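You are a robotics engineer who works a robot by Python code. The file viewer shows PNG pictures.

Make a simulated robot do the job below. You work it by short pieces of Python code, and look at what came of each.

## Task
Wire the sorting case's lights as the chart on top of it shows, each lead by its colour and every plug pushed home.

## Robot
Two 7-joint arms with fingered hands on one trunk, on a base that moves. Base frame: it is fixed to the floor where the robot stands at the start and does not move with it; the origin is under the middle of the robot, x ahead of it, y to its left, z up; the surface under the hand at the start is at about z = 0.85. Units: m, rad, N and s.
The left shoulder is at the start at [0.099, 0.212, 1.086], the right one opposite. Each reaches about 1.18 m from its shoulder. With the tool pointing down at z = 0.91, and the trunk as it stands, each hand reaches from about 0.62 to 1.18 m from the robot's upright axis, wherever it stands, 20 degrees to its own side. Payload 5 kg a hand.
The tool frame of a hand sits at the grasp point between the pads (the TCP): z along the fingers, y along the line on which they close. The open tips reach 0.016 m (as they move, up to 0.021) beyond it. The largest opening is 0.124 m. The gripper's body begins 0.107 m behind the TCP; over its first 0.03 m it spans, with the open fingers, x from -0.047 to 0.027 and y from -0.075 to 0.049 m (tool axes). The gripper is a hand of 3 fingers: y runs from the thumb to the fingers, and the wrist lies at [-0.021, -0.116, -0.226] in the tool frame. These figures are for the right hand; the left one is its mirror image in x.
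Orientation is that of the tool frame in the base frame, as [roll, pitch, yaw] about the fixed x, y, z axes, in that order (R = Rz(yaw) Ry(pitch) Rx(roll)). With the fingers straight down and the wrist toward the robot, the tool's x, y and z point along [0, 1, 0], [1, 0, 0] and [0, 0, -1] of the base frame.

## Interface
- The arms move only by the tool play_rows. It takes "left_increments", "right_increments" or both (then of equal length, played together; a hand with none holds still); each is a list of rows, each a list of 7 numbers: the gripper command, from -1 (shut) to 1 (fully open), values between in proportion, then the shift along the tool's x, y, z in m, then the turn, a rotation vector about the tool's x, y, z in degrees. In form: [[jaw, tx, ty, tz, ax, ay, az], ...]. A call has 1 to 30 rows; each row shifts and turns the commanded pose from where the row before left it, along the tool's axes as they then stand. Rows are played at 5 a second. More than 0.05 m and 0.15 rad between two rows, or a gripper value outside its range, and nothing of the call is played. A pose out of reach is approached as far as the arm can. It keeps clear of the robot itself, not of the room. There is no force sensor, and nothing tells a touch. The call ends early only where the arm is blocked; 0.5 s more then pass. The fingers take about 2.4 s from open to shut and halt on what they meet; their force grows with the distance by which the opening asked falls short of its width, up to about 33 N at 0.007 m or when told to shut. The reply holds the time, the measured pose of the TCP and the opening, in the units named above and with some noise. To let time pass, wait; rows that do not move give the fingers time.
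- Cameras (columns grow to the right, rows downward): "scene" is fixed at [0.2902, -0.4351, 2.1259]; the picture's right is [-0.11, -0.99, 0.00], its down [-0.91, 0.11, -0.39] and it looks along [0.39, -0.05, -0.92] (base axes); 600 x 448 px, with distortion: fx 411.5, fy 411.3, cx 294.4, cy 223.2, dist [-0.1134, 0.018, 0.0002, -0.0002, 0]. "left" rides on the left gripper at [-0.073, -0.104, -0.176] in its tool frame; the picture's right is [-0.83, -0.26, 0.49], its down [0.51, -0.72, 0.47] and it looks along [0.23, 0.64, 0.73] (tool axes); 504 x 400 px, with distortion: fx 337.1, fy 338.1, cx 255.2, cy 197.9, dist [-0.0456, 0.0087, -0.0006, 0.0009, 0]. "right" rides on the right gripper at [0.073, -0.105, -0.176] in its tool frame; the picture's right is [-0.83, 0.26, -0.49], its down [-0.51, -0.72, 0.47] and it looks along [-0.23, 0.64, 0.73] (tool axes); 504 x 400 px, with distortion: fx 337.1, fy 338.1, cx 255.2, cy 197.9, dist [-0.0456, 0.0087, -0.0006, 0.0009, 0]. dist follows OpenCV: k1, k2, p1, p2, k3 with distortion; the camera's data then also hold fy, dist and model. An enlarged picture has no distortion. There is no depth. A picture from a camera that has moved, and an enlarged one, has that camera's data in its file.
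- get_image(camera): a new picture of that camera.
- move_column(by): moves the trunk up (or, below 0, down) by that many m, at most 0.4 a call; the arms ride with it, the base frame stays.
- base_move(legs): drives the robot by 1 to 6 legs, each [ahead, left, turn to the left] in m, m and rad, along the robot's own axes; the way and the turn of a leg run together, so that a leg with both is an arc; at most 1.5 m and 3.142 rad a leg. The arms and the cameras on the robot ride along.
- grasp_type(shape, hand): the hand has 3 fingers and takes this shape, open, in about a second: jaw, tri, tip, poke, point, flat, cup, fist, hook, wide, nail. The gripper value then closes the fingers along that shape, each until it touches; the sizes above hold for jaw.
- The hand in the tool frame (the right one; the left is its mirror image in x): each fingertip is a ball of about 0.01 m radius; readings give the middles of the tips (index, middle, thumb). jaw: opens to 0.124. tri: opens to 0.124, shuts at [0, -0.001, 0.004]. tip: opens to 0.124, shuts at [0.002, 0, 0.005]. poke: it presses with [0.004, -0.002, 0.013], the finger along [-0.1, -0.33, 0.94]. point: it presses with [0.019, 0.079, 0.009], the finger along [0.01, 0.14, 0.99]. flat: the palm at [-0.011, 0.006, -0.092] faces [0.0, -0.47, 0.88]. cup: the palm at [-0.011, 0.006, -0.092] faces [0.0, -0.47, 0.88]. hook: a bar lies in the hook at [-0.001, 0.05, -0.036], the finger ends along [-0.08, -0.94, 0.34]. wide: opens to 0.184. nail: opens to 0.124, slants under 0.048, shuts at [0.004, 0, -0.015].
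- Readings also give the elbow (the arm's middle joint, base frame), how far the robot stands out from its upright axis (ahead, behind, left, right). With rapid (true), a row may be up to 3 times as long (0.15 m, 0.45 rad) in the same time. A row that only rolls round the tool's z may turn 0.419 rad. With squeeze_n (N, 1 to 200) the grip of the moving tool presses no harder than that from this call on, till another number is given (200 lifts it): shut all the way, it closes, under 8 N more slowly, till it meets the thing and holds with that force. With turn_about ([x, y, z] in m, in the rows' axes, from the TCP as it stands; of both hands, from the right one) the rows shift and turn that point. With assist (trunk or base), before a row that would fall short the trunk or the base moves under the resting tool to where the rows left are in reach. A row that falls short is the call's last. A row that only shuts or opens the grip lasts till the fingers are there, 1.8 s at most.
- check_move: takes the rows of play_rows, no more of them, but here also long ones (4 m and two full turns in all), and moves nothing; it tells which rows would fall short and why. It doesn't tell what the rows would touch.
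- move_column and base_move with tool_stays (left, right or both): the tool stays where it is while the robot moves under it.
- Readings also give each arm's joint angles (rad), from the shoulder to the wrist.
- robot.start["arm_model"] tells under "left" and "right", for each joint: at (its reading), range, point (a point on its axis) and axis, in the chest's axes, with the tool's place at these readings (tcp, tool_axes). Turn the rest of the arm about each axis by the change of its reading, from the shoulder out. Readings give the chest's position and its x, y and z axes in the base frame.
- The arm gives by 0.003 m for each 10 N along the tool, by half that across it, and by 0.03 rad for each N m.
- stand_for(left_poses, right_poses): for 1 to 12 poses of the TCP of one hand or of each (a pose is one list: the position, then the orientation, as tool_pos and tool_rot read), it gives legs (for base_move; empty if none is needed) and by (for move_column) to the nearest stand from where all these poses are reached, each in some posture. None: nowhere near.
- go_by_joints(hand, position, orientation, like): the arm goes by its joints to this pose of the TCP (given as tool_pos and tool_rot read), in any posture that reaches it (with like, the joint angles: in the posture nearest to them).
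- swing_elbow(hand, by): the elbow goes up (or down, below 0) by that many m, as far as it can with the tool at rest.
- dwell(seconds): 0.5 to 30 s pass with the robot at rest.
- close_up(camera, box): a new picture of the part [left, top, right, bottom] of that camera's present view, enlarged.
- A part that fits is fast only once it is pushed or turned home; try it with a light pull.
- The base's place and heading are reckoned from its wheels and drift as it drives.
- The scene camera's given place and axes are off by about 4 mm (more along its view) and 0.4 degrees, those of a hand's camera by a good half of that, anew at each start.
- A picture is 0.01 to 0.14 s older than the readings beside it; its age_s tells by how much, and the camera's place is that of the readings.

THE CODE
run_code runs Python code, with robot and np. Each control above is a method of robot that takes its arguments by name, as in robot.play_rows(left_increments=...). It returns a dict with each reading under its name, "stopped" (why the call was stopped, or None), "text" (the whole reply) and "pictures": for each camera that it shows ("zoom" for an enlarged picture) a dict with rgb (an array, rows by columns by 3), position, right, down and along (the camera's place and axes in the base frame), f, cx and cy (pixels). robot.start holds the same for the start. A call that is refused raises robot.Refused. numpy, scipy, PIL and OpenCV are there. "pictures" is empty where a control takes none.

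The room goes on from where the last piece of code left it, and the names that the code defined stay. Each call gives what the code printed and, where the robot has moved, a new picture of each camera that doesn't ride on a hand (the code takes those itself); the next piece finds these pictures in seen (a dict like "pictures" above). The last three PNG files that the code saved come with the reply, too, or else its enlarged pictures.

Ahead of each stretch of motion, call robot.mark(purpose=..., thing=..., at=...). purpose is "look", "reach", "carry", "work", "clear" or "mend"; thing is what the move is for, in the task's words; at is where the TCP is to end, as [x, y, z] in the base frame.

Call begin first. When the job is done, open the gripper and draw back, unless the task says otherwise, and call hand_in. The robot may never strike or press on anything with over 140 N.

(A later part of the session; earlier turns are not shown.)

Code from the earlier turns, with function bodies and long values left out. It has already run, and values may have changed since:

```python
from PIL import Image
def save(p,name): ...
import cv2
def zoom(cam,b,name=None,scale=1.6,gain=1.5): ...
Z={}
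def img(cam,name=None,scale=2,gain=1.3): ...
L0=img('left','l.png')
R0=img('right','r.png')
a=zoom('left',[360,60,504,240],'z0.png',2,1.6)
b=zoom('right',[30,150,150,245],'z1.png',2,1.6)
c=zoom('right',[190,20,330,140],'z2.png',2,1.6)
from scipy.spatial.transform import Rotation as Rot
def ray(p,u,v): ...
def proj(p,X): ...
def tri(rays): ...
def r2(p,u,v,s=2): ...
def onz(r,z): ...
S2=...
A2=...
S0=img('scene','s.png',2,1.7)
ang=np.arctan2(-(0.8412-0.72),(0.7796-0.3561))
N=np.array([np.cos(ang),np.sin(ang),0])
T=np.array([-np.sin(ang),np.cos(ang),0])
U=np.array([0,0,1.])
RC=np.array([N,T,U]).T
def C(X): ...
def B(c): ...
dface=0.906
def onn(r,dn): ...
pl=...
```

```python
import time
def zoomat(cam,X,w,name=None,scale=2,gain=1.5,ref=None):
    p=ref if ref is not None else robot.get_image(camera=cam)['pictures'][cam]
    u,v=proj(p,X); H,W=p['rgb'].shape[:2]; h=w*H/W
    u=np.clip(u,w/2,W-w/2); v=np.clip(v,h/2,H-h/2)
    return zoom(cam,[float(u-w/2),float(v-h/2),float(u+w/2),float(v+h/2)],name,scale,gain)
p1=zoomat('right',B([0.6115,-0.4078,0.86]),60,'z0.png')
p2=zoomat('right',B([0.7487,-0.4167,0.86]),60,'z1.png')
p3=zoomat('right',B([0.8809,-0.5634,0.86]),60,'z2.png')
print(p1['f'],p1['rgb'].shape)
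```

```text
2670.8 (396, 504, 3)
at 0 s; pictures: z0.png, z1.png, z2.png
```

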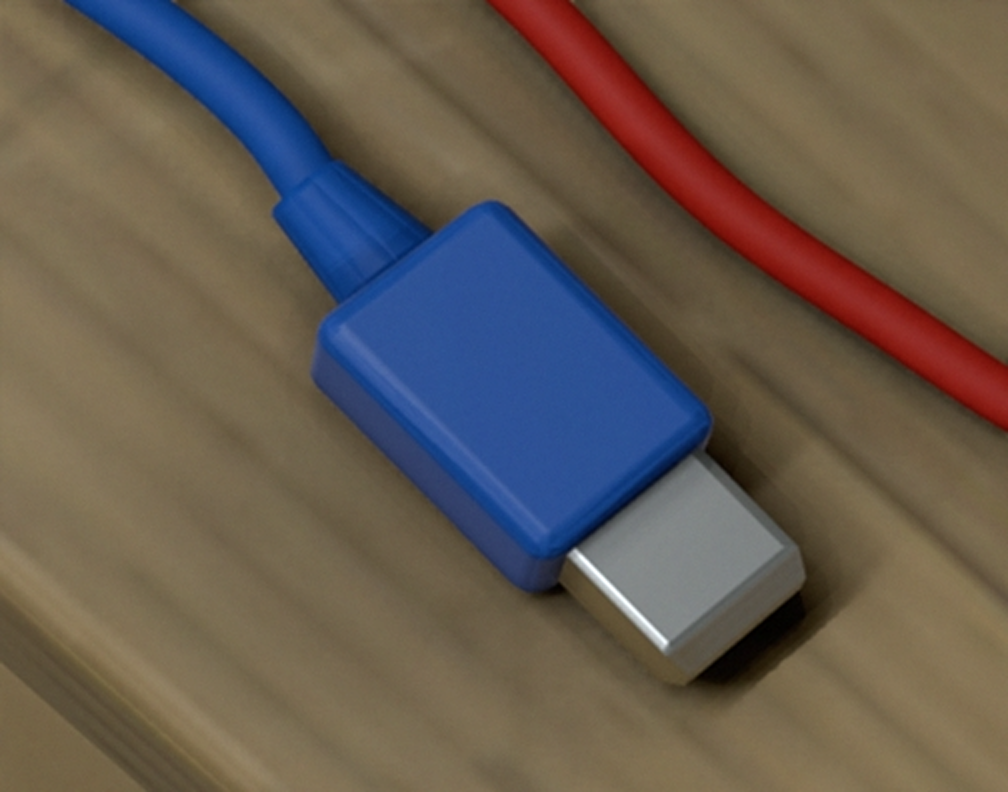

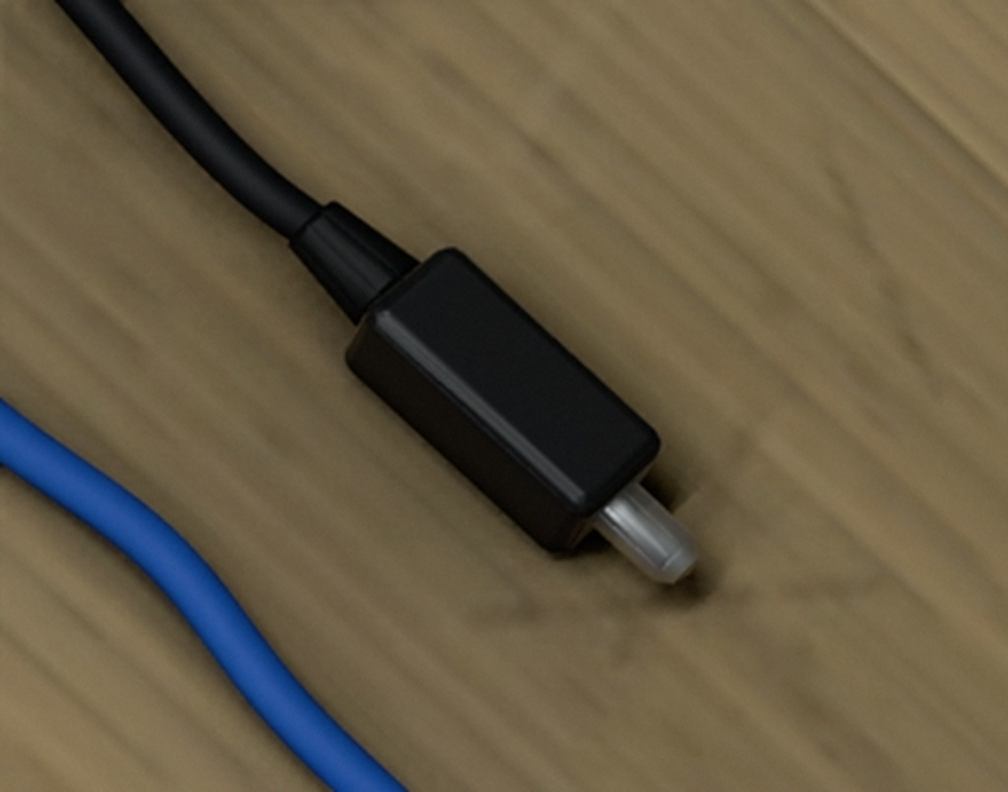

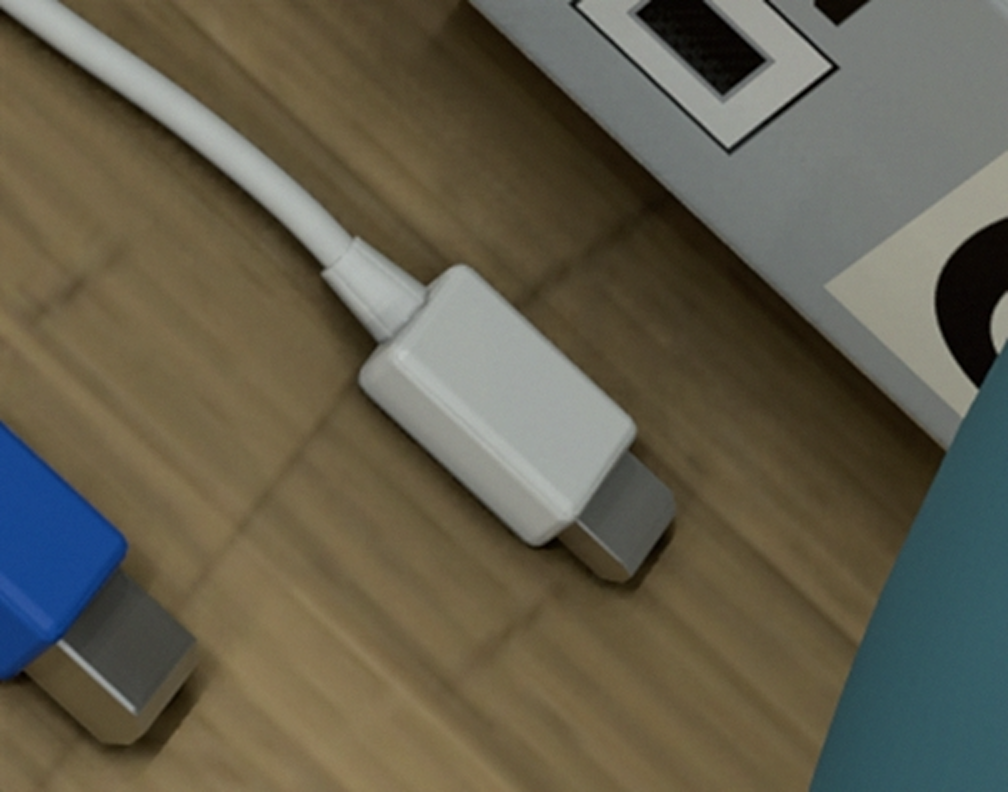

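```python
zt=0.864
def cz(p,u,v,z): return C(onz(r2(p,u,v),z))
print('blue top',[cz(p1,*q,zt) for q in [(322,330),(492,198),(714,418),(546,556)]])
for h in (0.012,0.014,0.016,0.018): print(h,[cz(p1,*q,zt-h) for q in [(311,378),(535,595)]])
print('metal',[cz(p1,*q,zt-0.003) for q in [(568,548),(703,450),(795,545),(668,655)]])
print('black top',[cz(p2,*q,zt) for q in [(370,312),(452,243),(664,440),(585,515)]])
for h in (0.012,0.014,0.016,0.018): print(h,[cz(p2,*q,zt-h) for q in [(344,360),(558,555)]])
print('pin',cz(p2,680,565,zt-0.007))
print('white top',[cz(p3,*q,zt-0.001) for q in [(392,345),(463,260),(639,430),(568,520)]])
for h in (0.010,0.012,0.014,0.016): print(h,[cz(p3,*q,zt-0.001-h) for q in [(357,380),(535,549)]])
print('metal',[cz(p3,*q,zt-0.005) for q in [(578,521),(630,453),(675,497),(628,570)]])
print('plate',[C(onn(r2(c,*q),0.9065)) for q in [(738,604),(821,686),(760,749),(681,672)]])
print('hole',[C(onn(r2(c,*q),0.9065)) for q in [(738,644),(782,686),(759,712),(717,671)]])
print('module E',[C(onn(r2(c,*q),0.9065)) for q in [(122,190),(215,0),(700,760),(800,540)]])
print('modA etc',[C(onn(r2(Z[3],*q),0.9065)) for q in [(30,549),(32,500),(460,613),(485,563),(507,622),(948,688),(988,640),(43,382),(47,314),(1090,538),(1146,478)]])
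print('ctl',[C(onn(r2(Z[2],*q),0.9065)) for q in [(55,222),(165,378),(337,268),(420,416),(1025,506),(980,362),(252,513),(345,652),(1108,768),(1068,635)]])
```

```text
blue top [array([ 0.6054, -0.3954,  0.864 ]), array([ 0.62  , -0.3959,  0.864 ]), array([ 0.6189, -0.4204,  0.864 ]), array([ 0.6041, -0.4198,  0.864 ])]
0.012 [array([ 0.605 , -0.3956,  0.852 ]), array([ 0.6041, -0.4199,  0.852 ])]
0.014 [array([ 0.6054, -0.3952,  0.85  ]), array([ 0.6045, -0.4197,  0.85  ])]
0.016 [array([ 0.6058, -0.3949,  0.848 ]), array([ 0.6049, -0.4194,  0.848 ])]
0.018 [array([ 0.6062, -0.3945,  0.846 ]), array([ 0.6053, -0.4192,  0.846 ])]
metal [array([ 0.6061, -0.4201,  0.861 ]), array([ 0.6174, -0.4213,  0.861 ]), array([ 0.6168, -0.4318,  0.861 ]), array([ 0.6052, -0.4314,  0.861 ])]
black top [array([ 0.7435, -0.4034,  0.864 ]), array([ 0.754 , -0.4034,  0.864 ]), array([ 0.7539, -0.43  ,  0.864 ]), array([ 0.7431, -0.4302,  0.864 ])]
0.012 [array([ 0.7443, -0.4033,  0.852 ]), array([ 0.7444, -0.4299,  0.852 ])]
0.014 [array([ 0.7452, -0.4029,  0.85  ]), array([ 0.7453, -0.4297,  0.85  ])]
0.016 [array([ 0.7462, -0.4026,  0.848 ]), array([ 0.7463, -0.4295,  0.848 ])]
0.018 [array([ 0.7472, -0.4023,  0.846 ]), array([ 0.7473, -0.4293,  0.846 ])]
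pin [ 0.7494 -0.4388  0.857 ]
white top [array([ 0.873 , -0.5499,  0.863 ]), array([ 0.8882, -0.5504,  0.863 ]), array([ 0.8877, -0.5772,  0.863 ]), array([ 0.872 , -0.5766,  0.863 ])]
0.01 [array([ 0.874 , -0.5507,  0.853 ]), array([ 0.8738, -0.5775,  0.853 ])]
0.012 [array([ 0.8755, -0.551 ,  0.851 ]), array([ 0.8753, -0.5779,  0.851 ])]
0.014 [array([ 0.877 , -0.5512,  0.849 ]), array([ 0.8768, -0.5783,  0.849 ])]
0.016 [array([ 0.8786, -0.5515,  0.847 ]), array([ 0.8783, -0.5787,  0.847 ])]
metal [array([ 0.8759, -0.5784,  0.859 ]), array([ 0.8877, -0.5786,  0.859 ]), array([ 0.8875, -0.5856,  0.859 ]), array([ 0.8757, -0.586 ,  0.859 ])]
plate [array([ 0.9065, -0.4633,  1.0876]), array([ 0.9065, -0.4876,  1.0873]), array([ 0.9065, -0.4875,  1.0658]), array([ 0.9065, -0.4637,  1.0659])]
hole [array([ 0.9065, -0.4688,  1.0807]), array([ 0.9065, -0.4816,  1.0808]), array([ 0.9065, -0.4819,  1.0723]), array([ 0.9065, -0.4694,  1.0724])]
module E [array([ 0.9065, -0.3048,  1.0554]), array([ 0.9065, -0.3055,  1.1035]), array([ 0.9065, -0.4797,  1.0529]), array([ 0.9065, -0.4641,  1.1081])]
modA etc [array([ 0.9065, -0.3037,  0.8762]), array([ 0.9065, -0.3026,  0.9337]), array([ 0.9065, -0.5023,  0.8783]), array([ 0.9065, -0.5028,  0.94  ]), array([ 0.9065, -0.5242,  0.8761]), array([ 0.9065, -0.7235,  0.8778]), array([ 0.9065, -0.721 ,  0.9393]), array([ 0.9065, -0.303 ,  1.0561]), array([ 0.9065, -0.3022,  1.1171]), array([ 0.9065, -0.7223,  1.0562]), array([ 0.9065, -0.7216,  1.1157])]
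ctl [array([0.9065, 0.1871, 1.1401]), array([0.9065, 0.186 , 1.0561]), array([0.9065, 0.1117, 1.1375]), array([0.9065, 0.1125, 1.0562]), array([ 0.9065, -0.0596,  1.0563]), array([ 0.9065, -0.06  ,  1.1379]), array([0.9065, 0.1876, 0.9728]), array([0.9065, 0.1883, 0.8757]), array([ 0.9065, -0.059 ,  0.8763]), array([ 0.9065, -0.06  ,  0.9737])]
at 0 s; pictures: none, as the robot has not moved
```

```python
q1=zoom('left',[170,130,270,220],'z0.png',2,2.2)
q2=zoom('scene',[70,170,140,262],'z1.png',1.6,2.2)
q3=zoom('right',[240,125,350,215],'z2.png',2,2.0)
```

```text
at 0 s; pictures: z0.png, z1.png, z2.png
```

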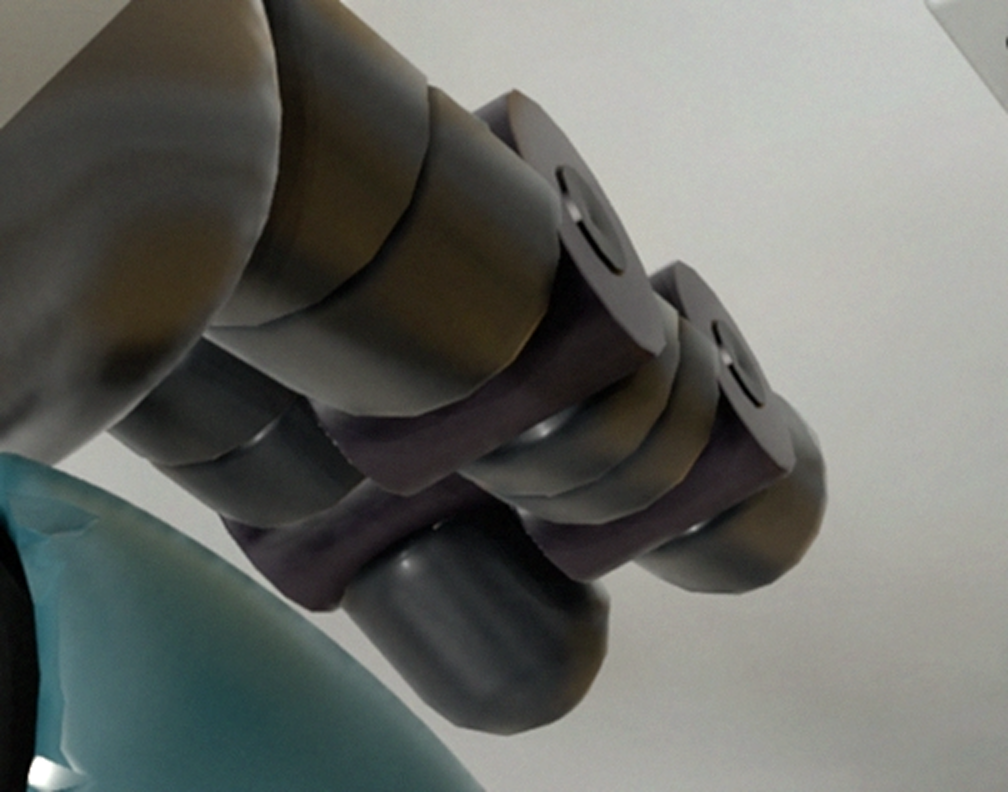

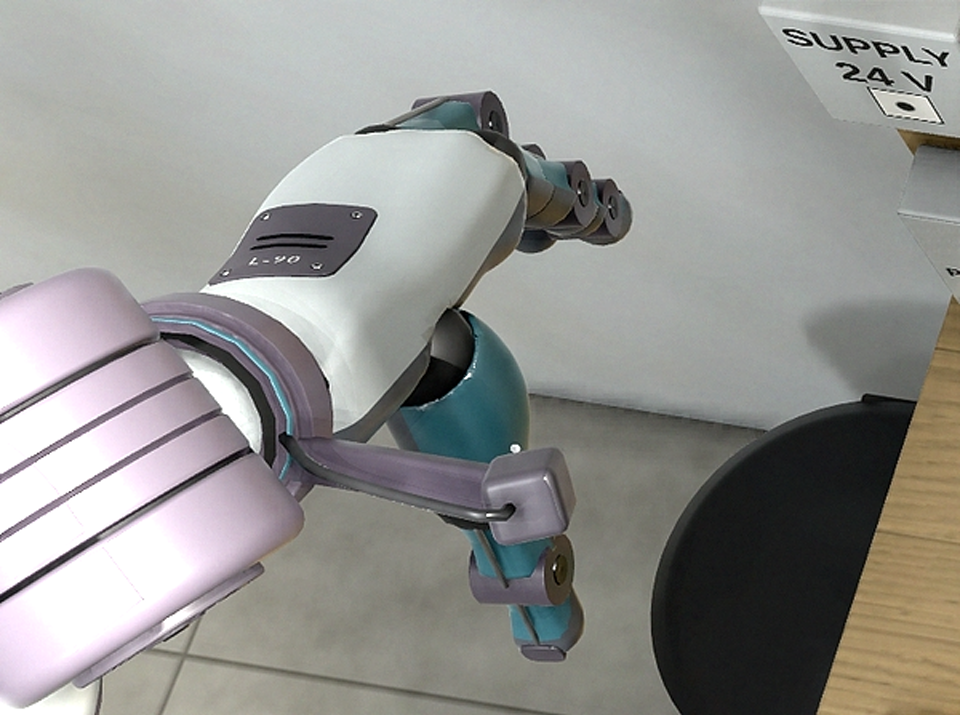

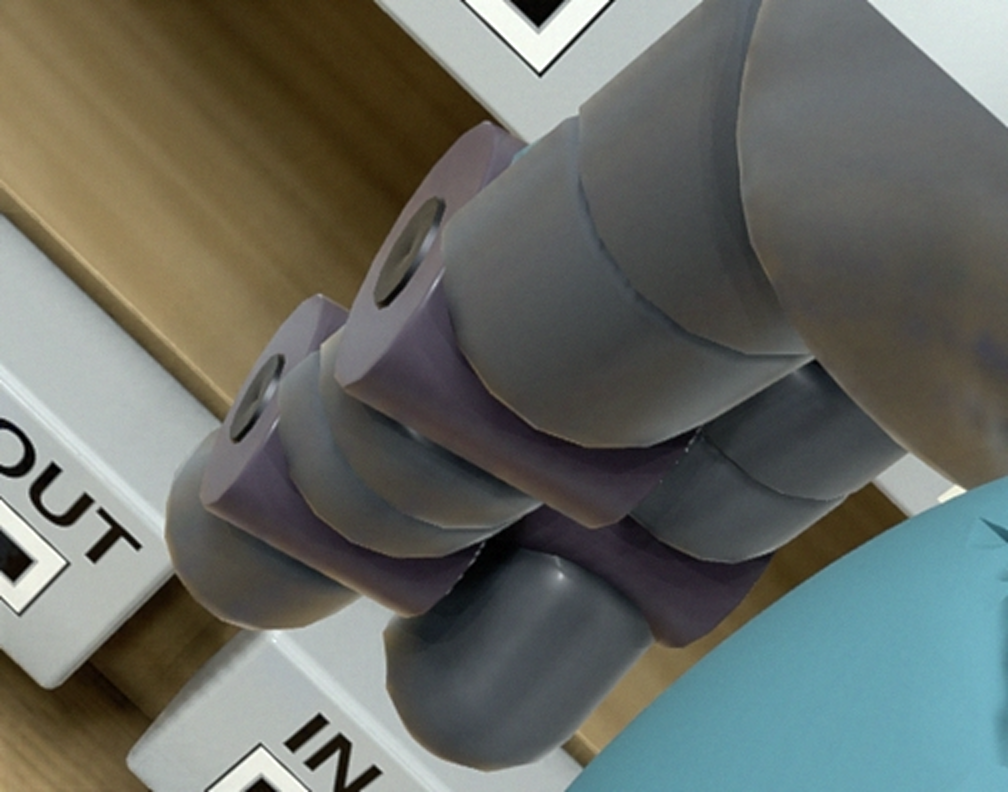

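```python
from scipy.optimize import least_squares
AM=robot.start['arm_model']
def fk(h,q,cp,cR):
    m=AM[h]; R=np.eye(3); p=np.zeros(3); pts=[];axs=[]
    for i in range(7):
        a_=np.array(m['axis'][i]); a_/=np.linalg.norm(a_); o=np.array(m['point'][i])
        pts.append(R@o+p); axs.append(R@a_)
        Ri=Rot.from_rotvec(a_*(q[i]-m['at'][i])).as_matrix()
        p=R@(o-Ri@o)+p; R=R@Ri
    tcp=R@np.array(m['tcp'])+p; Rt=R@np.array(m['tool_axes']).T
    return cR@tcp+cp, cR@Rt, np.array(pts)@cR.T+cp, np.array(axs)@cR.T
st=robot.start
cp0=np.array(st['chest position']); cR0=np.array(st['chest axes']).T
for h in ('left','right'):
    t_,R_,P_,A_=fk(h,st[h+'_joint angles'],cp0,cR0); print(t_,Rot.from_matrix(R_).as_euler('xyz'),P_[3],P_[5])
def Rtool(h,d,th):
    d=np.asarray(d,float); d=d/np.linalg.norm(d)
    y=np.cross(U,d)*(1 if h=='right' else -1); y/=np.linalg.norm(y)
    up=np.cross(d,np.cross(U,d)); up/=np.linalg.norm(up)
    z=d*np.sin(th)-up*np.cos(th)
    return np.array([np.cross(y,z),y,z]).T
def jac(h,q,cp,cR):
    t_,R_,P_,A_=fk(h,q,cp,cR)
    return t_,R_,P_,np.vstack([np.cross(A_,t_-P_).T,A_.T])
def ik(h,q,X,R,cp,cR,n=60,null=0.0):
    q=np.array(q,float); lim=np.array(AM[h]['range']); mid=lim.mean(1); half=(lim[:,1]-lim[:,0])/2
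    for i in range(n):
        t_,R_,P_,J=jac(h,q,cp,cR)
        e=np.r_[X-t_,Rot.from_matrix(R@R_.T).as_rotvec()]
        if np.linalg.norm(e)<1e-4 and null==0: break
        e=e*min(1,0.25/max(np.linalg.norm(e),1e-9))
        Jp=J.T@np.linalg.inv(J@J.T+1e-4*np.eye(6))
        dq=Jp@e
        if null and i<n-8: dq+=(np.eye(7)-Jp@J)@(-null*((q-mid)/half)**3)
        q=np.clip(q+dq,lim[:,0],lim[:,1])
    t_,R_,P_,J=jac(h,q,cp,cR)
    e=np.r_[X-t_,Rot.from_matrix(R@R_.T).as_rotvec()]
    return q,np.linalg.norm(e),P_,np.min(np.minimum(q-lim[:,0],lim[:,1]-q))
th=np.radians(32)
def P6(X,R): return list(map(float,X))+list(map(float,Rot.from_matrix(R).as_euler('xyz')))
Lp=[(B([0.823,-0.157,0.862]),T),(B([0.715,0.152,0.862]),T),(B([0.632,-0.036,0.862]),T),(B([0.64,-0.271,0.862]),T),(B([0.71,-0.295,0.862]),T),(B([0.89,0.156,0.898]),N),(B([0.89,-0.036,0.898]),N),(B([0.89,-0.475,0.898]),N),(B([0.89,-0.475,1.077]),N),(B([0.89,-0.695,0.898]),N),(B([0.89,-0.695,1.077]),N)]
Rp=[(B([0.823,-0.528,0.862]),-T),(B([0.713,-0.22,0.862]),-T),(B([0.61,-0.408,0.862]),-T),(B([0.636,-0.643,0.862]),-T),(B([0.71,-0.667,0.862]),-T),(B([0.89,0.147,1.077]),N),(B([0.89,-0.111,0.898]),N),(B([0.89,-0.111,1.077]),N),(B([0.89,-0.551,0.898]),N),(B([0.89,-0.551,1.077]),N)]
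r=robot.stand_for(left_poses=[P6(X,Rtool('left',d,th)) for X,d in Lp],right_poses=[P6(X,Rtool('right',d,th)) for X,d in Rp]); print(r['text'])
```

```text
[ 0.7346 -0.036   1.2067] [3.1416 0.0005 1.572 ] [0.5554 0.3351 1.1679] [ 0.6188 -0.0147  1.4322]
[ 0.4559 -0.6744  1.1636] [-3.1413 -0.0001  1.5693] [ 0.1042 -0.6854  1.0143] [ 0.3402 -0.6956  1.3892]
legs: [[0.075, -0.375, 0.0], [0.0, 0.0, -0.262]]
by: 0.2
at 0 s; pictures: scene
```

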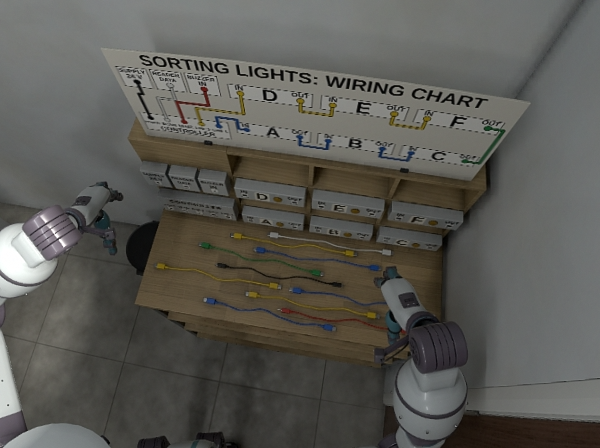

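```python
def chest(nb,tb,hd,dz,pitch=36.2):
    Rz=Rot.from_euler('z',ang+np.radians(hd)).as_matrix()
    return B([nb,tb,0])+Rz@np.array([0.0826,0,1.0991+dz]), Rz@Rot.from_euler('y',np.radians(pitch)).as_matrix()
def family(h,X,R,cp,cR,seeds=8):
    lim=np.array(AM[h]['range']); rng=np.random.default_rng(0); out=[]
    for s in range(seeds):
        q0=np.array(st[h+'_joint angles']) if s==0 else lim[:,0]+(lim[:,1]-lim[:,0])*(0.2+0.6*rng.random(7))
        q,e,P_,m=ik(h,q0,X,R,cp,cR,n=45,null=0.15)
        if e<2e-3 and not any(np.abs(q-o[0]).max()<0.4 for o in out): out.append((q,C(P_[3]),m))
    return out
t0=time.time()
cp,cR=chest(0.03,-0.18,0,0.15)
for h,PP in (('left',Lp),('right',Rp)):
    for X,d in PP:
        f=family(h,X,Rtool(h,d,th),cp,cR,5)
        print(h,C(X).round(2),C(d).round(0))
        for q,e,m in f: print('      ',q.round(2),e.round(2),round(m,2))
print(time.time()-t0)
```

```text
left [ 0.82 -0.16  0.86] [0. 1. 0.]
       [ 1.86  0.35 -1.5   1.67  0.45 -1.82  1.03] [0.56 0.16 1.08] 0.18
       [ 1.22 -0.01 -0.63  1.67  2.69  1.82 -2.92] [0.42 0.   0.86] 0.08
       [ 2.2   0.3  -1.93  1.67 -2.35  1.62 -1.83] [0.6  0.14 1.22] 0.39
       [ 1.13 -0.17 -0.47  1.67 -0.65 -1.72  0.06] [ 0.38 -0.06  0.84] 0.24
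left [0.72 0.15 0.86] [0. 1. 0.]
       [ 1.56  1.02 -1.23  2.15  0.36 -1.65  0.85] [0.36 0.42 1.08] 0.36
       [ 1.76  1.05 -1.46  2.15 -2.72  1.61 -2.19] [0.37 0.43 1.12] 0.14
       [ 0.84  0.04  0.02  2.15 -0.39 -1.63 -0.38] [0.26 0.05 0.78] 0.36
left [ 0.63 -0.04  0.86] [0. 1. 0.]
       [ 2.08  0.64 -1.89  2.27 -2.53  1.89 -1.69] [0.53 0.29 1.18] 0.11
       [ 0.71 -0.13 -0.36  2.27 -0.75 -1.74 -0.23] [ 0.2  -0.04  0.77] 0.25
left [ 0.64 -0.27  0.86] [0. 1. 0.]
       [ 2.09  0.11 -1.85  1.91  0.83 -1.98  1.6 ] [0.6  0.05 1.17] 0.03
       [ 0.94 -0.22 -0.8   1.91  2.31  1.97 -2.98] [ 0.29 -0.1   0.81] 0.03
       [ 2.25  0.05 -1.99  1.91 -2.16  1.84 -1.43] [0.61 0.02 1.24] 0.17
       [ 0.82 -0.34 -0.7   1.91 -0.99 -1.83  0.05] [ 0.24 -0.15  0.81] 0.06
left [ 0.71 -0.3   0.86] [0. 1. 0.]
       [ 2.    0.09 -1.73  1.72  0.69 -1.95  1.39] [0.6  0.04 1.14] 0.06
       [ 1.08 -0.24 -0.77  1.72  2.43  1.94 -2.89] [ 0.35 -0.1   0.84] 0.07
       [ 2.24  0.02 -1.98  1.72 -2.19  1.76 -1.57] [0.61 0.01 1.24] 0.25
       [ 1.   -0.33 -0.68  1.72 -0.85 -1.85  0.15] [ 0.31 -0.14  0.83] 0.07
left [0.89 0.16 0.9 ] [1. 0. 0.]
       [ 1.47  0.95 -0.77  1.52  1.65 -1.02 -1.49] [0.37 0.41 1.06] 0.98
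       [ 1.96  1.07 -1.51  1.53 -1.13  0.73  1.55] [0.38 0.43 1.18] 0.99
       [ 1.26  0.71 -0.3   1.52  1.36 -1.32 -1.51] [0.37 0.33 0.96] 0.68
       [-0.5   2.29  0.55  1.53 -0.04  0.45  0.83] [0.44 0.38 1.35] 0.28
left [ 0.89 -0.04  0.9 ] [1. 0. 0.]
       [ 1.6   0.78 -0.99  1.66  1.38 -0.92 -1.1 ] [0.44 0.35 1.05] 0.86
       [ 2.61  0.62 -2.51  1.66 -0.08  0.17  1.07] [0.51 0.29 1.37] 0.06
       [ 1.31  0.52 -0.47  1.66  1.12 -1.27 -1.23] [0.42 0.26 0.93] 0.74
       [-0.54  2.51  0.64  1.66 -0.14  0.17  1.12] [0.51 0.3  1.37] 0.05
left [ 0.89 -0.47  0.9 ] [1. 0. 0.]
       [ 1.78  0.06 -1.25  1.29  0.92 -0.9  -0.59] [0.57 0.02 1.05] 0.46
left [ 0.89 -0.47  1.08] [1. 0. 0.]
       [ 2.    0.05 -1.17  1.33  1.07 -1.08 -0.55] [0.6  0.02 1.15] 0.45
left [ 0.89 -0.7   0.9 ] [1. 0. 0.]
left [ 0.89 -0.7   1.08] [1. 0. 0.]
right [ 0.82 -0.53  0.86] [-0. -1.  0.]
       [-0.63  2.37  0.76  1.87  0.71 -1.18  1.27] [ 0.48 -0.71  1.32] 0.19
       [ 1.89  0.94 -1.55  1.87 -2.65  1.45 -2.26] [ 0.42 -0.76  1.14] 0.22
       [ 1.03  0.03  0.05  1.87 -0.4  -1.52 -0.39] [ 0.35 -0.41  0.81] 0.43
right [ 0.71 -0.22  0.86] [-0. -1.  0.]
       [ 1.07  0.05 -0.69  1.97  2.62  1.96 -2.94] [ 0.36 -0.39  0.81] 0.04
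       [ 2.19  0.37 -1.95  1.97 -2.36  1.77 -1.65] [ 0.59 -0.53  1.22] 0.23
       [ 0.9  -0.19 -0.48  1.97 -0.78 -1.77 -0.06] [ 0.28 -0.28  0.8 ] 0.21
right [ 0.61 -0.41  0.86] [-0. -1.  0.]
       [-0.65  2.48  0.76  2.37  0.68 -1.61  1.69] [ 0.51 -0.67  1.32] 0.09
       [ 0.85  0.45 -0.52  2.37  2.86  1.97 -2.92] [ 0.25 -0.58  0.82] 0.0
       [ 1.89  0.89 -1.71  2.37 -2.7   1.89 -1.89] [ 0.44 -0.74  1.13] 0.12
       [ 0.66 -0.05 -0.21  2.37 -0.61 -1.72 -0.31] [ 0.18 -0.36  0.76] 0.14
right [ 0.64 -0.64  0.86] [-0. -1.  0.]
       [ 0.84  1.25 -0.5   2.27  0.33 -1.46  0.67] [ 0.19 -0.84  1.08] 0.24
       [ 1.11  1.35 -0.83  2.27 -2.78  1.42 -2.35] [ 0.21 -0.85  1.13] 0.08
       [ 0.72  0.1   0.33  2.27 -0.15 -1.59 -0.57] [ 0.2  -0.45  0.77] 0.24
right [ 0.71 -0.67  0.86] [-0. -1.  0.]
       [ 1.17  1.23 -0.78  2.09  0.4  -1.38  0.64] [ 0.24 -0.83  1.09] 0.43
       [ 1.37  1.28 -1.02  2.09 -2.72  1.35 -2.42] [ 0.25 -0.84  1.13] 0.14
       [ 0.88  0.07  0.36  2.09 -0.2  -1.53 -0.64] [ 0.28 -0.44  0.78] 0.43
right [0.89 0.15 1.08] [1. 0. 0.]
       [ 2.19  0.03 -1.46  1.26  1.27 -0.88 -0.45] [ 0.61 -0.37  1.24] 0.43
       [ 1.86 -0.1  -0.94  1.26  0.87 -1.22 -0.66] [ 0.58 -0.32  1.1 ] 0.3
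right [ 0.89 -0.11  0.9 ] [1. 0. 0.]
       [ 1.7   0.46 -1.15  1.6   1.09 -0.92 -0.76] [ 0.52 -0.58  1.04] 0.87
       [ 1.42  0.26 -0.7   1.6   0.87 -1.22 -0.98] [ 0.48 -0.49  0.93] 0.67
right [ 0.89 -0.11  1.08] [1. 0. 0.]
       [ 1.89  0.44 -1.04  1.64  1.21 -1.15 -0.7 ] [ 0.56 -0.57  1.12] 0.84
right [ 0.89 -0.55  0.9 ] [1. 0. 0.]
       [-0.88  2.07  1.19  1.48  2.35 -0.63 -1.83] [ 0.39 -0.8   1.24] 0.27
       [ 1.91  1.09 -1.44  1.48 -1.1   0.78  1.48] [ 0.37 -0.8   1.17] 1.03
       [ 1.26  0.73 -0.27  1.48  1.39 -1.34 -1.57] [ 0.37 -0.7   0.96] 0.67
       [-0.49  2.27  0.52  1.48 -0.    0.51  0.78] [ 0.43 -0.75  1.35] 0.3
right [ 0.89 -0.55  1.08] [1. 0. 0.]
       [-0.59  2.05  1.17  1.52  2.3  -0.83 -1.62] [ 0.37 -0.8   1.31] 0.52
       [ 2.06  1.11 -1.28  1.52 -1.17  1.04  1.69] [ 0.37 -0.8   1.21] 0.91
       [ 1.53  0.82 -0.37  1.52  1.5  -1.47 -1.38] [ 0.41 -0.73  1.06] 0.54
       [-0.23  2.21  0.58  1.52 -0.34  0.68  1.2 ] [ 0.38 -0.76  1.41] 0.36
6.007668495178223
at 0 s; pictures: none, as the robot has not moved
```

```python
seedP=np.array([1.7,0.5,-1.3,1.8,0.4,-1.7,0.9]); seedI=np.array([1.6,0.7,-1.0,1.6,1.3,-1.0,-1.0])
def ev(nb,tb,hd,dz,pitch,LL,RR):
    cp,cR=chest(nb,tb,hd,dz,pitch); s=f'n{nb} t{tb} h{hd} dz{dz} p{pitch} rsh_t {C(cp+cR@np.array([0.02,-0.2117,0]))[1]:.2f}\n'
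    for h,PP in (('left',LL),('right',RR)):
        s+='   '+h[0]+': '
        for X,d in PP:
            q,e,P_,m=ik(h,seedI if d@N>0.5 else seedP,X,Rtool(h,d,th),cp,cR,n=30,null=0.15)
            s+=(f'{m:.2f}' if e<2e-3 else ' -- ')+(f'({C(P_[3])[1]:.2f})' if h=='right' else '')+' '
        s+='\n'
    print(s,end='')
for args in [(0,0,16,0.2,25),(0,0,0,0.2,25),(0,0,-15,0.2,25),(0.1,0,-15,0.2,25),(0.1,0,-15,0.28,20),(0.1,-0.05,-25,0.28,20),(0.15,-0.05,-30,0.2,25),(0.15,-0.1,-15,0.28,20),(0.12,0,-15,0.1,30)]:
    ev(*args,Lp,Rp)
```

```text
n0 t0 h16 dz0.2 p25 rsh_t -0.18
   l:  --  0.24 0.00  --   --  0.73 0.49  --   --   --   --  
   r: 0.77(-0.61) 0.29(-0.53) 0.18(-0.63) 0.53(-0.64) 0.71(-0.64) 0.83(-0.34) 0.82(-0.51) 0.73(-0.52) 0.76(-0.59) 0.71(-0.61) 
n0 t0 h0 dz0.2 p25 rsh_t -0.21
   l: 0.25 0.18  --   --  0.10 0.99 0.86  --   --   --   --  
   r: 0.86(-0.62) 0.26(-0.52) 0.27(-0.65) 0.57(-0.69) 0.77(-0.68) 0.70(-0.32) 0.98(-0.48) 0.90(-0.49) 0.74(-0.57) 0.61(-0.60) 
n0 t0 h-15 dz0.2 p25 rsh_t -0.23
   l: 0.15 0.18  --   --  0.01 0.84 0.84 0.38 0.41  --   --  
   r: 0.84(-0.59) 0.30(-0.50) 0.39(-0.64) 0.67(-0.69) 0.88(-0.67) 0.35(-0.29) 0.71(-0.44) 0.73(-0.46) 0.69(-0.54) 0.57(-0.57) 
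n0.1 t0 h-15 dz0.2 p25 rsh_t -0.23
   l: 0.00 0.04  --   --   --  0.56 0.57 0.46 0.48  --   --  
   r: 0.74(-0.64) 0.16(-0.53) 0.17(-0.66) 0.46(-0.70) 0.65(-0.69) 0.46(-0.35) 0.85(-0.51) 0.77(-0.52) 0.76(-0.61) 0.63(-0.63) 
n0.1 t0 h-15 dz0.28 p20 rsh_t -0.23
   l: 0.08 0.13  --   --   --  0.65 0.65 0.44 0.48  --   --  
   r: 0.84(-0.62) 0.27(-0.51) 0.29(-0.65) 0.57(-0.69) 0.75(-0.68) 0.47(-0.35) 0.85(-0.49) 0.78(-0.52) 0.81(-0.59) 0.70(-0.63) 
n0.1 t-0.05 h-25 dz0.28 p20 rsh_t -0.28
   l: 0.06 0.22  --   --   --  0.63 0.56 0.76 0.81 0.24 0.33 
   r: 0.79(-0.63) 0.26(-0.51) 0.35(-0.65) 0.57(-0.72) 0.76(-0.71) 0.17(-0.34) 0.57(-0.49) 0.60(-0.52) 0.83(-0.61) 0.72(-0.65) 
n0.15 t-0.05 h-30 dz0.2 p25 rsh_t -0.28
   l:  --   --   --  0.00  --  0.41 0.32 0.79 0.71 0.45 0.48 
   r: 0.66(-0.66) 0.10(-0.53) 0.18(-0.67) 0.41(-0.73) 0.59(-0.72) 0.11(-0.35) 0.56(-0.52) 0.55(-0.54) 0.78(-0.65) 0.66(-0.68) 
n0.15 t-0.1 h-15 dz0.28 p20 rsh_t -0.33
   l: 0.02 0.18  --   --   --  0.60 0.51 0.66 0.70 0.17 0.23 
   r: 0.65(-0.71) 0.09(-0.54) 0.18(-0.70) 0.35(-0.79) 0.51(-0.78) 0.33(-0.38) 0.77(-0.56) 0.66(-0.59) 0.98(-0.71) 0.85(-0.75) 
n0.12 t0 h-15 dz0.1 p30 rsh_t -0.23
   l: 0.00  --  0.00 0.02 0.01 0.44 0.45 0.48 0.47  --   --  
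   r: 0.61(-0.66) 0.05(-0.55) 0.02(-0.68) 0.33(-0.71) 0.52(-0.70) 0.46(-0.35) 0.73(-0.53) 0.73(-0.53) 0.70(-0.63) 0.53(-0.64)
at 0 s; pictures: none, as the robot has not moved
```

```python
def ik2(h,q,X,R,cp,cR,n=50,k=0.25):
    q=np.array(q,float); lim=np.array(AM[h]['range'])
    for i in range(n):
        t_,R_,P_,J=jac(h,q,cp,cR)
        e=np.r_[X-t_,Rot.from_matrix(R@R_.T).as_rotvec()]
        e=e*min(1,0.25/max(np.linalg.norm(e),1e-9))
        Jp=J.T@np.linalg.inv(J@J.T+1e-4*np.eye(6)); dq=Jp@e
        if i<n-5:
            g=np.exp(-(q-lim[:,0])/0.2)-np.exp(-(lim[:,1]-q)/0.2); g=g/(np.abs(g).max()+0.02)
            dq+=(np.eye(7)-Jp@J)@g*k
        q=np.clip(q+dq,lim[:,0]-0.3,lim[:,1]+0.3)
    t_,R_,P_,J=jac(h,q,cp,cR)
    e=np.r_[X-t_,Rot.from_matrix(R@R_.T).as_rotvec()]
    return q,np.linalg.norm(e),P_,np.min(np.minimum(q-lim[:,0],lim[:,1]-q))
seedP=np.array([2.2,0.3,-1.9,1.7,0.8,-1.6,1.3])
th=np.radians(30)
def ev(nb,tb,hd,dz,pitch,LL,RR,v=False):
    cp,cR=chest(nb,tb,hd,dz,pitch); s=f'n{nb} t{tb} h{hd} dz{dz} p{pitch} rsh_t {C(cp+cR@np.array([0.02,-0.2117,0]))[1]:.2f}\n'
    for h,PP in (('left',LL),('right',RR)):
        s+='   '+h[0]+': '
        for X,d in PP:
            q,e,P_,m=ik2(h,seedI if d@N>0.5 else seedP,X,Rtool(h,d,th),cp,cR,n=30)
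            s+=(f'{m:.2f}' if e<2e-3 else ' -- ')+(f'({C(P_[3])[1]:.2f})' if h=='right' else '')+' '
            if v: s+=str(q.round(2))+str(C(P_[3]).round(2))+'\n'
        s+='\n'
    print(s,end='')
for args in [(0,0,16,0.2,25),(0,0,0,0.28,20),(0,0,-15,0.28,20),(0.0,-0.08,0,0.28,20),(0.05,-0.05,-15,0.28,20),(0.1,-0.05,-25,0.28,20),(0.05,-0.1,-20,0.28,20),(0.05,-0.1,-20,0.28,36)]:
    ev(*args,Lp,Rp)
ev(0.05,-0.05,-15,0.28,20,Lp[:5],[],True)
```

```text
n0 t0 h16 dz0.2 p25 rsh_t -0.18
   l: -0.02 0.45 0.27 -0.14 -0.24 0.78 0.52  --   --   --   --  
   r: 0.77(-0.61) 0.35(-0.52) 0.18(-0.64) 0.54(-0.65) 0.72(-0.65) 0.85(-0.36) 0.84(-0.51) 0.75(-0.52) 0.78(-0.58) 0.71(-0.61) 
n0 t0 h0 dz0.28 p20 rsh_t -0.21
   l: 0.32 0.42 0.32 0.13 0.08 1.10 0.87  --  -0.01  --   --  
   r: 0.98(-0.61) 0.47(-0.51) 0.38(-0.65) 0.68(-0.68) 0.88(-0.67) 0.74(-0.34) 1.06(-0.48) 0.94(-0.51) 0.79(-0.55) 0.75(-0.60) 
n0 t0 h-15 dz0.28 p20 rsh_t -0.23
   l: 0.44 0.40 0.28 0.31 0.34 0.95 0.95 0.35 0.44  --   --  
   r: 0.98(-0.58) 0.50(-0.50) 0.49(-0.64) 0.77(-0.68) 0.99(-0.66) 0.38(-0.31) 0.71(-0.45) 0.78(-0.48) 0.45(-0.51) 0.72(-0.57) 
n0.0 t-0.08 h0 dz0.28 p20 rsh_t -0.29
   l: 0.46 0.48 0.31 0.26 0.24 1.14 0.98 0.14 0.23  --   --  
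   r: 0.87(-0.66) 0.42(-0.52) 0.35(-0.69) 0.57(-0.75) 0.76(-0.74) 0.59(-0.35) 0.96(-0.52) 0.95(-0.55) 0.92(-0.64) 0.85(-0.68) 
n0.05 t-0.05 h-15 dz0.28 p20 rsh_t -0.28
   l: 0.40 0.37 0.23 0.29 0.32 0.83 0.79 0.54 0.60  --   --  
   r: 0.87(-0.65) 0.41(-0.52) 0.37(-0.68) 0.60(-0.74) 0.79(-0.72) 0.35(-0.34) 0.74(-0.51) 0.79(-0.54) 0.90(-0.62) 0.83(-0.67) 
n0.1 t-0.05 h-25 dz0.28 p20 rsh_t -0.28
   l: 0.34 0.21 0.15 0.28 0.31 0.64 0.57 0.80 0.86 0.26 0.36 
   r: 0.84(-0.65) 0.38(-0.53) 0.35(-0.69) 0.57(-0.74) 0.76(-0.72) 0.18(-0.35) 0.59(-0.51) 0.63(-0.55) 0.92(-0.63) 0.84(-0.68) 
n0.05 t-0.1 h-20 dz0.28 p20 rsh_t -0.33
   l: 0.39 0.33 0.19 0.29 0.33 0.84 0.74 0.77 0.82 0.19 0.31 
   r: 0.81(-0.67) 0.39(-0.53) 0.41(-0.70) 0.58(-0.78) 0.77(-0.76) 0.13(-0.33) 0.55(-0.51) 0.60(-0.55) 0.92(-0.66) 0.87(-0.70) 
n0.05 t-0.1 h-20 dz0.28 p36 rsh_t -0.33
   l: 0.39 0.32 0.19 0.29 0.32 0.84 0.74 0.76 0.81 0.19 0.31 
   r: 0.80(-0.67) 0.39(-0.53) 0.41(-0.70) 0.58(-0.77) 0.77(-0.75) 0.13(-0.33) 0.55(-0.51) 0.59(-0.54) 0.91(-0.66) 0.85(-0.70) 
n0.05 t-0.05 h-15 dz0.28 p20 rsh_t -0.28
   l: 0.40 [ 1.75  0.34 -2.    1.57  0.74 -1.6   1.55][0.67 0.14 1.28]
0.37 [ 1.49  1.06 -1.83  2.14  0.33 -1.63  1.43][0.53 0.45 1.25]
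0.23 [ 1.82  0.49 -2.24  2.14  0.71 -1.78  1.96][0.67 0.21 1.31]
0.29 [ 1.84  0.   -2.17  1.7   1.02 -1.72  1.94][ 0.65 -0.02  1.32]
0.32 [ 1.8   0.02 -2.1   1.52  0.95 -1.68  1.76][ 0.65 -0.01  1.3 ]

   r:
at 0 s; pictures: none, as the robot has not moved
```

```python
SK={'SUP':(0.149,1.077),'READ':(0.064,1.077),'BZR':(-0.022,1.077),'Din':(-0.111,1.077),'Dout':(-0.255,1.077),'Ein':(-0.331,1.077),'Eout':(-0.475,1.077),'Fin':(-0.551,1.077),'Fout':(-0.695,1.077),
'POW':(0.158,0.898),'SCAN':(0.110,0.898),'BUZZ':(0.062,0.898),'L2':(0.013,0.898),'L1':(-0.035,0.898),'Ain':(-0.111,0.898),'Aout':(-0.255,0.898),'Bin':(-0.331,0.898),'Bout':(-0.475,0.898),'Cin':(-0.551,0.898),'Cout':(-0.695,0.898)}
SOCK={k:B([0.9065,v[0],v[1]]) for k,v in SK.items()}
def rectify(p,X0,e1,e2,w,h,res):
    xs=(np.arange(int(w/res))-(int(w/res)-1)/2)*res; ys=(np.arange(int(h/res))-(int(h/res)-1)/2)*res
    G=X0+xs[None,:,None]*e1+ys[:,None,None]*e2
    uv=proj(p,G.reshape(-1,3)).reshape(len(ys),len(xs),2).astype(np.float32)
    return cv2.remap(np.asarray(p['rgb']).astype(np.uint8),uv[...,0],uv[...,1],cv2.INTER_CUBIC,borderValue=0),xs,ys
def zoomX(cam,X,size,ref,wmin=None):
    d=(X-np.array(ref['position']))@np.array(ref['along'])
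    if d<0.05: return None
    u,v=proj(ref,X); H,W=ref['rgb'].shape[:2]
    if not(4<u<W-4 and 4<v<H-4): return None
    w=min(max(size*ref['f']/d*W/H,wmin or W/7),W); h=w*H/W
    u=np.clip(u,w/2,W-w/2); v=np.clip(v,h/2,H-h/2)
    return robot.close_up(camera=cam,box=[float(u-w/2),float(v-h/2),float(u+w/2),float(v+h/2)])['pictures']['zoom']
def find_plate(p,X0,span=0.056):
    res=0.00015
    im,xs,ys=rectify(p,X0,-T,-U,span,span,res)
    g=cv2.GaussianBlur(im.astype(np.float32).mean(2),(0,0),1.5)
    # dark hole inside bright plate: template search, then edges of the outline
    k=lambda w,h:cv2.blur(g,(int(w/res)|1,int(h/res)|1))
    big=k(0.021,0.016); mid=k(0.014,0.009); core=k(0.003,0.003)
    ring=(big*0.021*0.016-mid*0.014*0.009)/(0.021*0.016-0.014*0.009)
    sc=2*ring-core; m=int(0.013/res); sc[:m]=sc[-m:]=-1e9; sc[:,:m]=-1e9; sc[:,-m:]=-1e9
    iy,ix=np.unravel_index(np.argmax(sc),sc.shape)
    def edge(prof,c,sgn,lo,hi):
        d=np.gradient(prof)*-sgn; idx=c+sgn*np.arange(int(lo/res),int(hi/res)); idx=idx[(idx>1)&(idx<len(prof)-2)]
        j=idx[np.argmax(d[idx])]; den=d[j-1]-2*d[j]+d[j+1]
        return j+(0.5*(d[j-1]-d[j+1])/den if den<0 else 0), d[j]
    for it in range(2):
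        b_=int(0.005/res)
        px=g[max(iy-b_,0):iy+b_].mean(0); py=g[:,max(ix-b_,0):ix+b_].mean(1)
        xl,s1=edge(px,ix,-1,0.008,0.0155); xr,s2=edge(px,ix,1,0.008,0.0155); yt,s3=edge(py,iy,-1,0.006,0.0135); yb,s4=edge(py,iy,1,0.006,0.0135)
        ix=int(round((xl+xr)/2)); iy=int(round((yt+yb)/2))
    X=X0-T*(xs[0]+(xl+xr)/2*res)-U*(ys[0]+(yt+yb)/2*res)
    vis=np.clip(im.astype(float)*1.5,0,255).astype(np.uint8); cv2.rectangle(vis,(int(xl),int(yt)),(int(xr),int(yb)),(255,0,0),1)
    return X,((xr-xl)*res,(yb-yt)*res),min(s1,s2,s3,s4),vis
def sheet(ims,name,cols=8,sz=150):
    rows=(len(ims)+cols-1)//cols; S=np.zeros((rows*sz,cols*sz,3),np.uint8)
    for i,(lab,im) in enumerate(ims):
        t_=cv2.resize(im,(sz,sz),interpolation=cv2.INTER_AREA); cv2.putText(t_,lab,(2,12),0,0.42,(0,255,0),1)
        S[i//cols*sz:(i//cols+1)*sz,i%cols*sz:(i%cols+1)*sz]=t_
    Image.fromarray(S).save(name)
def campose(cam,n=6):
    ps=[robot.get_image(camera=cam)['pictures'][cam] for i in range(n)]
    out=dict(ps[-1])
    for k in ('position','right','down','along'): out[k]=np.mean([p[k] for p in ps],0)
    out['sd']=(np.std([p['position'] for p in ps],0),np.std([p['along'] for p in ps],0))
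    return out
def setpose(p,ref):
    for k in ('position','right','down','along'): p[k]=ref[k]
    return p
def look_sockets(cam,keys,ref=None):
    ref=ref or campose(cam); out={}; ims=[]
    for k in keys:
        p=zoomX(cam,SOCK[k],0.07,ref)
        if p is None: continue
        setpose(p,ref)
        X,wh,s,vis=find_plate(p,SOCK[k]); out[k]=(X,wh,s); ims.append((cam[0]+' '+k,vis))
    return ref,out,ims
V0={};allims=[]
for cam in ('scene','left','right'):
    ref,out,ims=look_sockets(cam,list(SOCK)); V0[cam]=(ref,out); allims+=ims; print(cam,ref['sd'])
    for k,(X,wh,s) in out.items(): print('  ',k,C(X)[1:],np.round(wh,4),round(s,1))
sheet(allims,'z0.png')
```

```text
scene (array([0., 0., 0.]), array([0., 0., 0.]))
   SUP [0.1511 1.0768] [0.0226 0.0202] 7.0
   READ [0.0651 1.0768] [0.0226 0.0203] 8.2
   BZR [-0.0212  1.0766] [0.0226 0.0203] 8.9
   Din [-0.1104  1.0768] [0.0226 0.0203] 9.1
   Dout [-0.2545  1.0769] [0.0228 0.0202] 9.2
   Ein [-0.3308  1.0766] [0.0227 0.0203] 9.1
   Eout [-0.4751  1.077 ] [0.0228 0.0203] 9.3
   Fin [-0.5513  1.0769] [0.0227 0.0203] 7.7
   Fout [-0.6956  1.0769] [0.0228 0.0201] 6.5
   POW [0.1627 0.8975] [0.0224 0.0201] 4.4
   SCAN [0.1135 0.8974] [0.0225 0.0196] 4.9
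   BUZZ [0.0647 0.8971] [0.0225 0.0201] 4.8
   L2 [0.0156 0.8975] [0.0227 0.0201] 4.9
   L1 [-0.0334  0.8972] [0.0225 0.0201] 5.4
   Ain [-0.1107  0.8973] [0.0222 0.0196] 4.9
   Aout [-0.2546  0.8975] [0.0228 0.0201] 5.8
   Bin [-0.3308  0.8969] [0.0226 0.0201] 5.8
   Bout [-0.4752  0.8974] [0.0226 0.0197] 5.4
   Cin [-0.5513  0.8973] [0.0221 0.0201] 4.5
   Cout [-0.6955  0.8974] [0.0226 0.0198] 4.8
left (array([0., 0., 0.]), array([0., 0., 0.]))
   SUP [0.1462 1.0747] [0.0228 0.0209] 15.2
   READ [0.06   1.0751] [0.0228 0.0209] 16.1
   BZR [-0.0262  1.0755] [0.0228 0.021 ] 17.7
   POW [0.1577 0.894 ] [0.0228 0.0208] 8.4
   SCAN [0.1086 0.8943] [0.0228 0.0208] 9.5
   BUZZ [0.0593 0.8945] [0.0228 0.0208] 9.3
   L2 [0.0104 0.8947] [0.0229 0.0209] 10.0
   L1 [-0.0388  0.895 ] [0.0228 0.0208] 10.3
right (array([0., 0., 0.]), array([0., 0., 0.]))
   Dout [-0.2554  1.077 ] [0.0229 0.021 ] 22.1
   Ein [-0.3316  1.0768] [0.0228 0.0209] 23.2
   Eout [-0.4754  1.0767] [0.0229 0.0209] 22.6
   Fin [-0.5527  1.0602] [0.0212 0.014 ] -0.0
   Fout [-0.7097  1.0854] [0.024  0.0233] 0.0
   L1 [-0.0332  0.8967] [0.0227 0.021 ] 14.5
   Ain [-0.1105  0.8966] [0.0227 0.0209] 15.2
   Aout [-0.2548  0.8963] [0.0229 0.021 ] 17.5
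   Bin [-0.331   0.8963] [0.0228 0.021 ] 15.4
   Bout [-0.475   0.8961] [0.0229 0.021 ] 17.2
   Cin [-0.5512  0.896 ] [0.0228 0.0209] 16.7
   Cout [-0.6803  0.9151] [0.0173 0.0177] 0.1
at 0 s; pictures: z0.png
```

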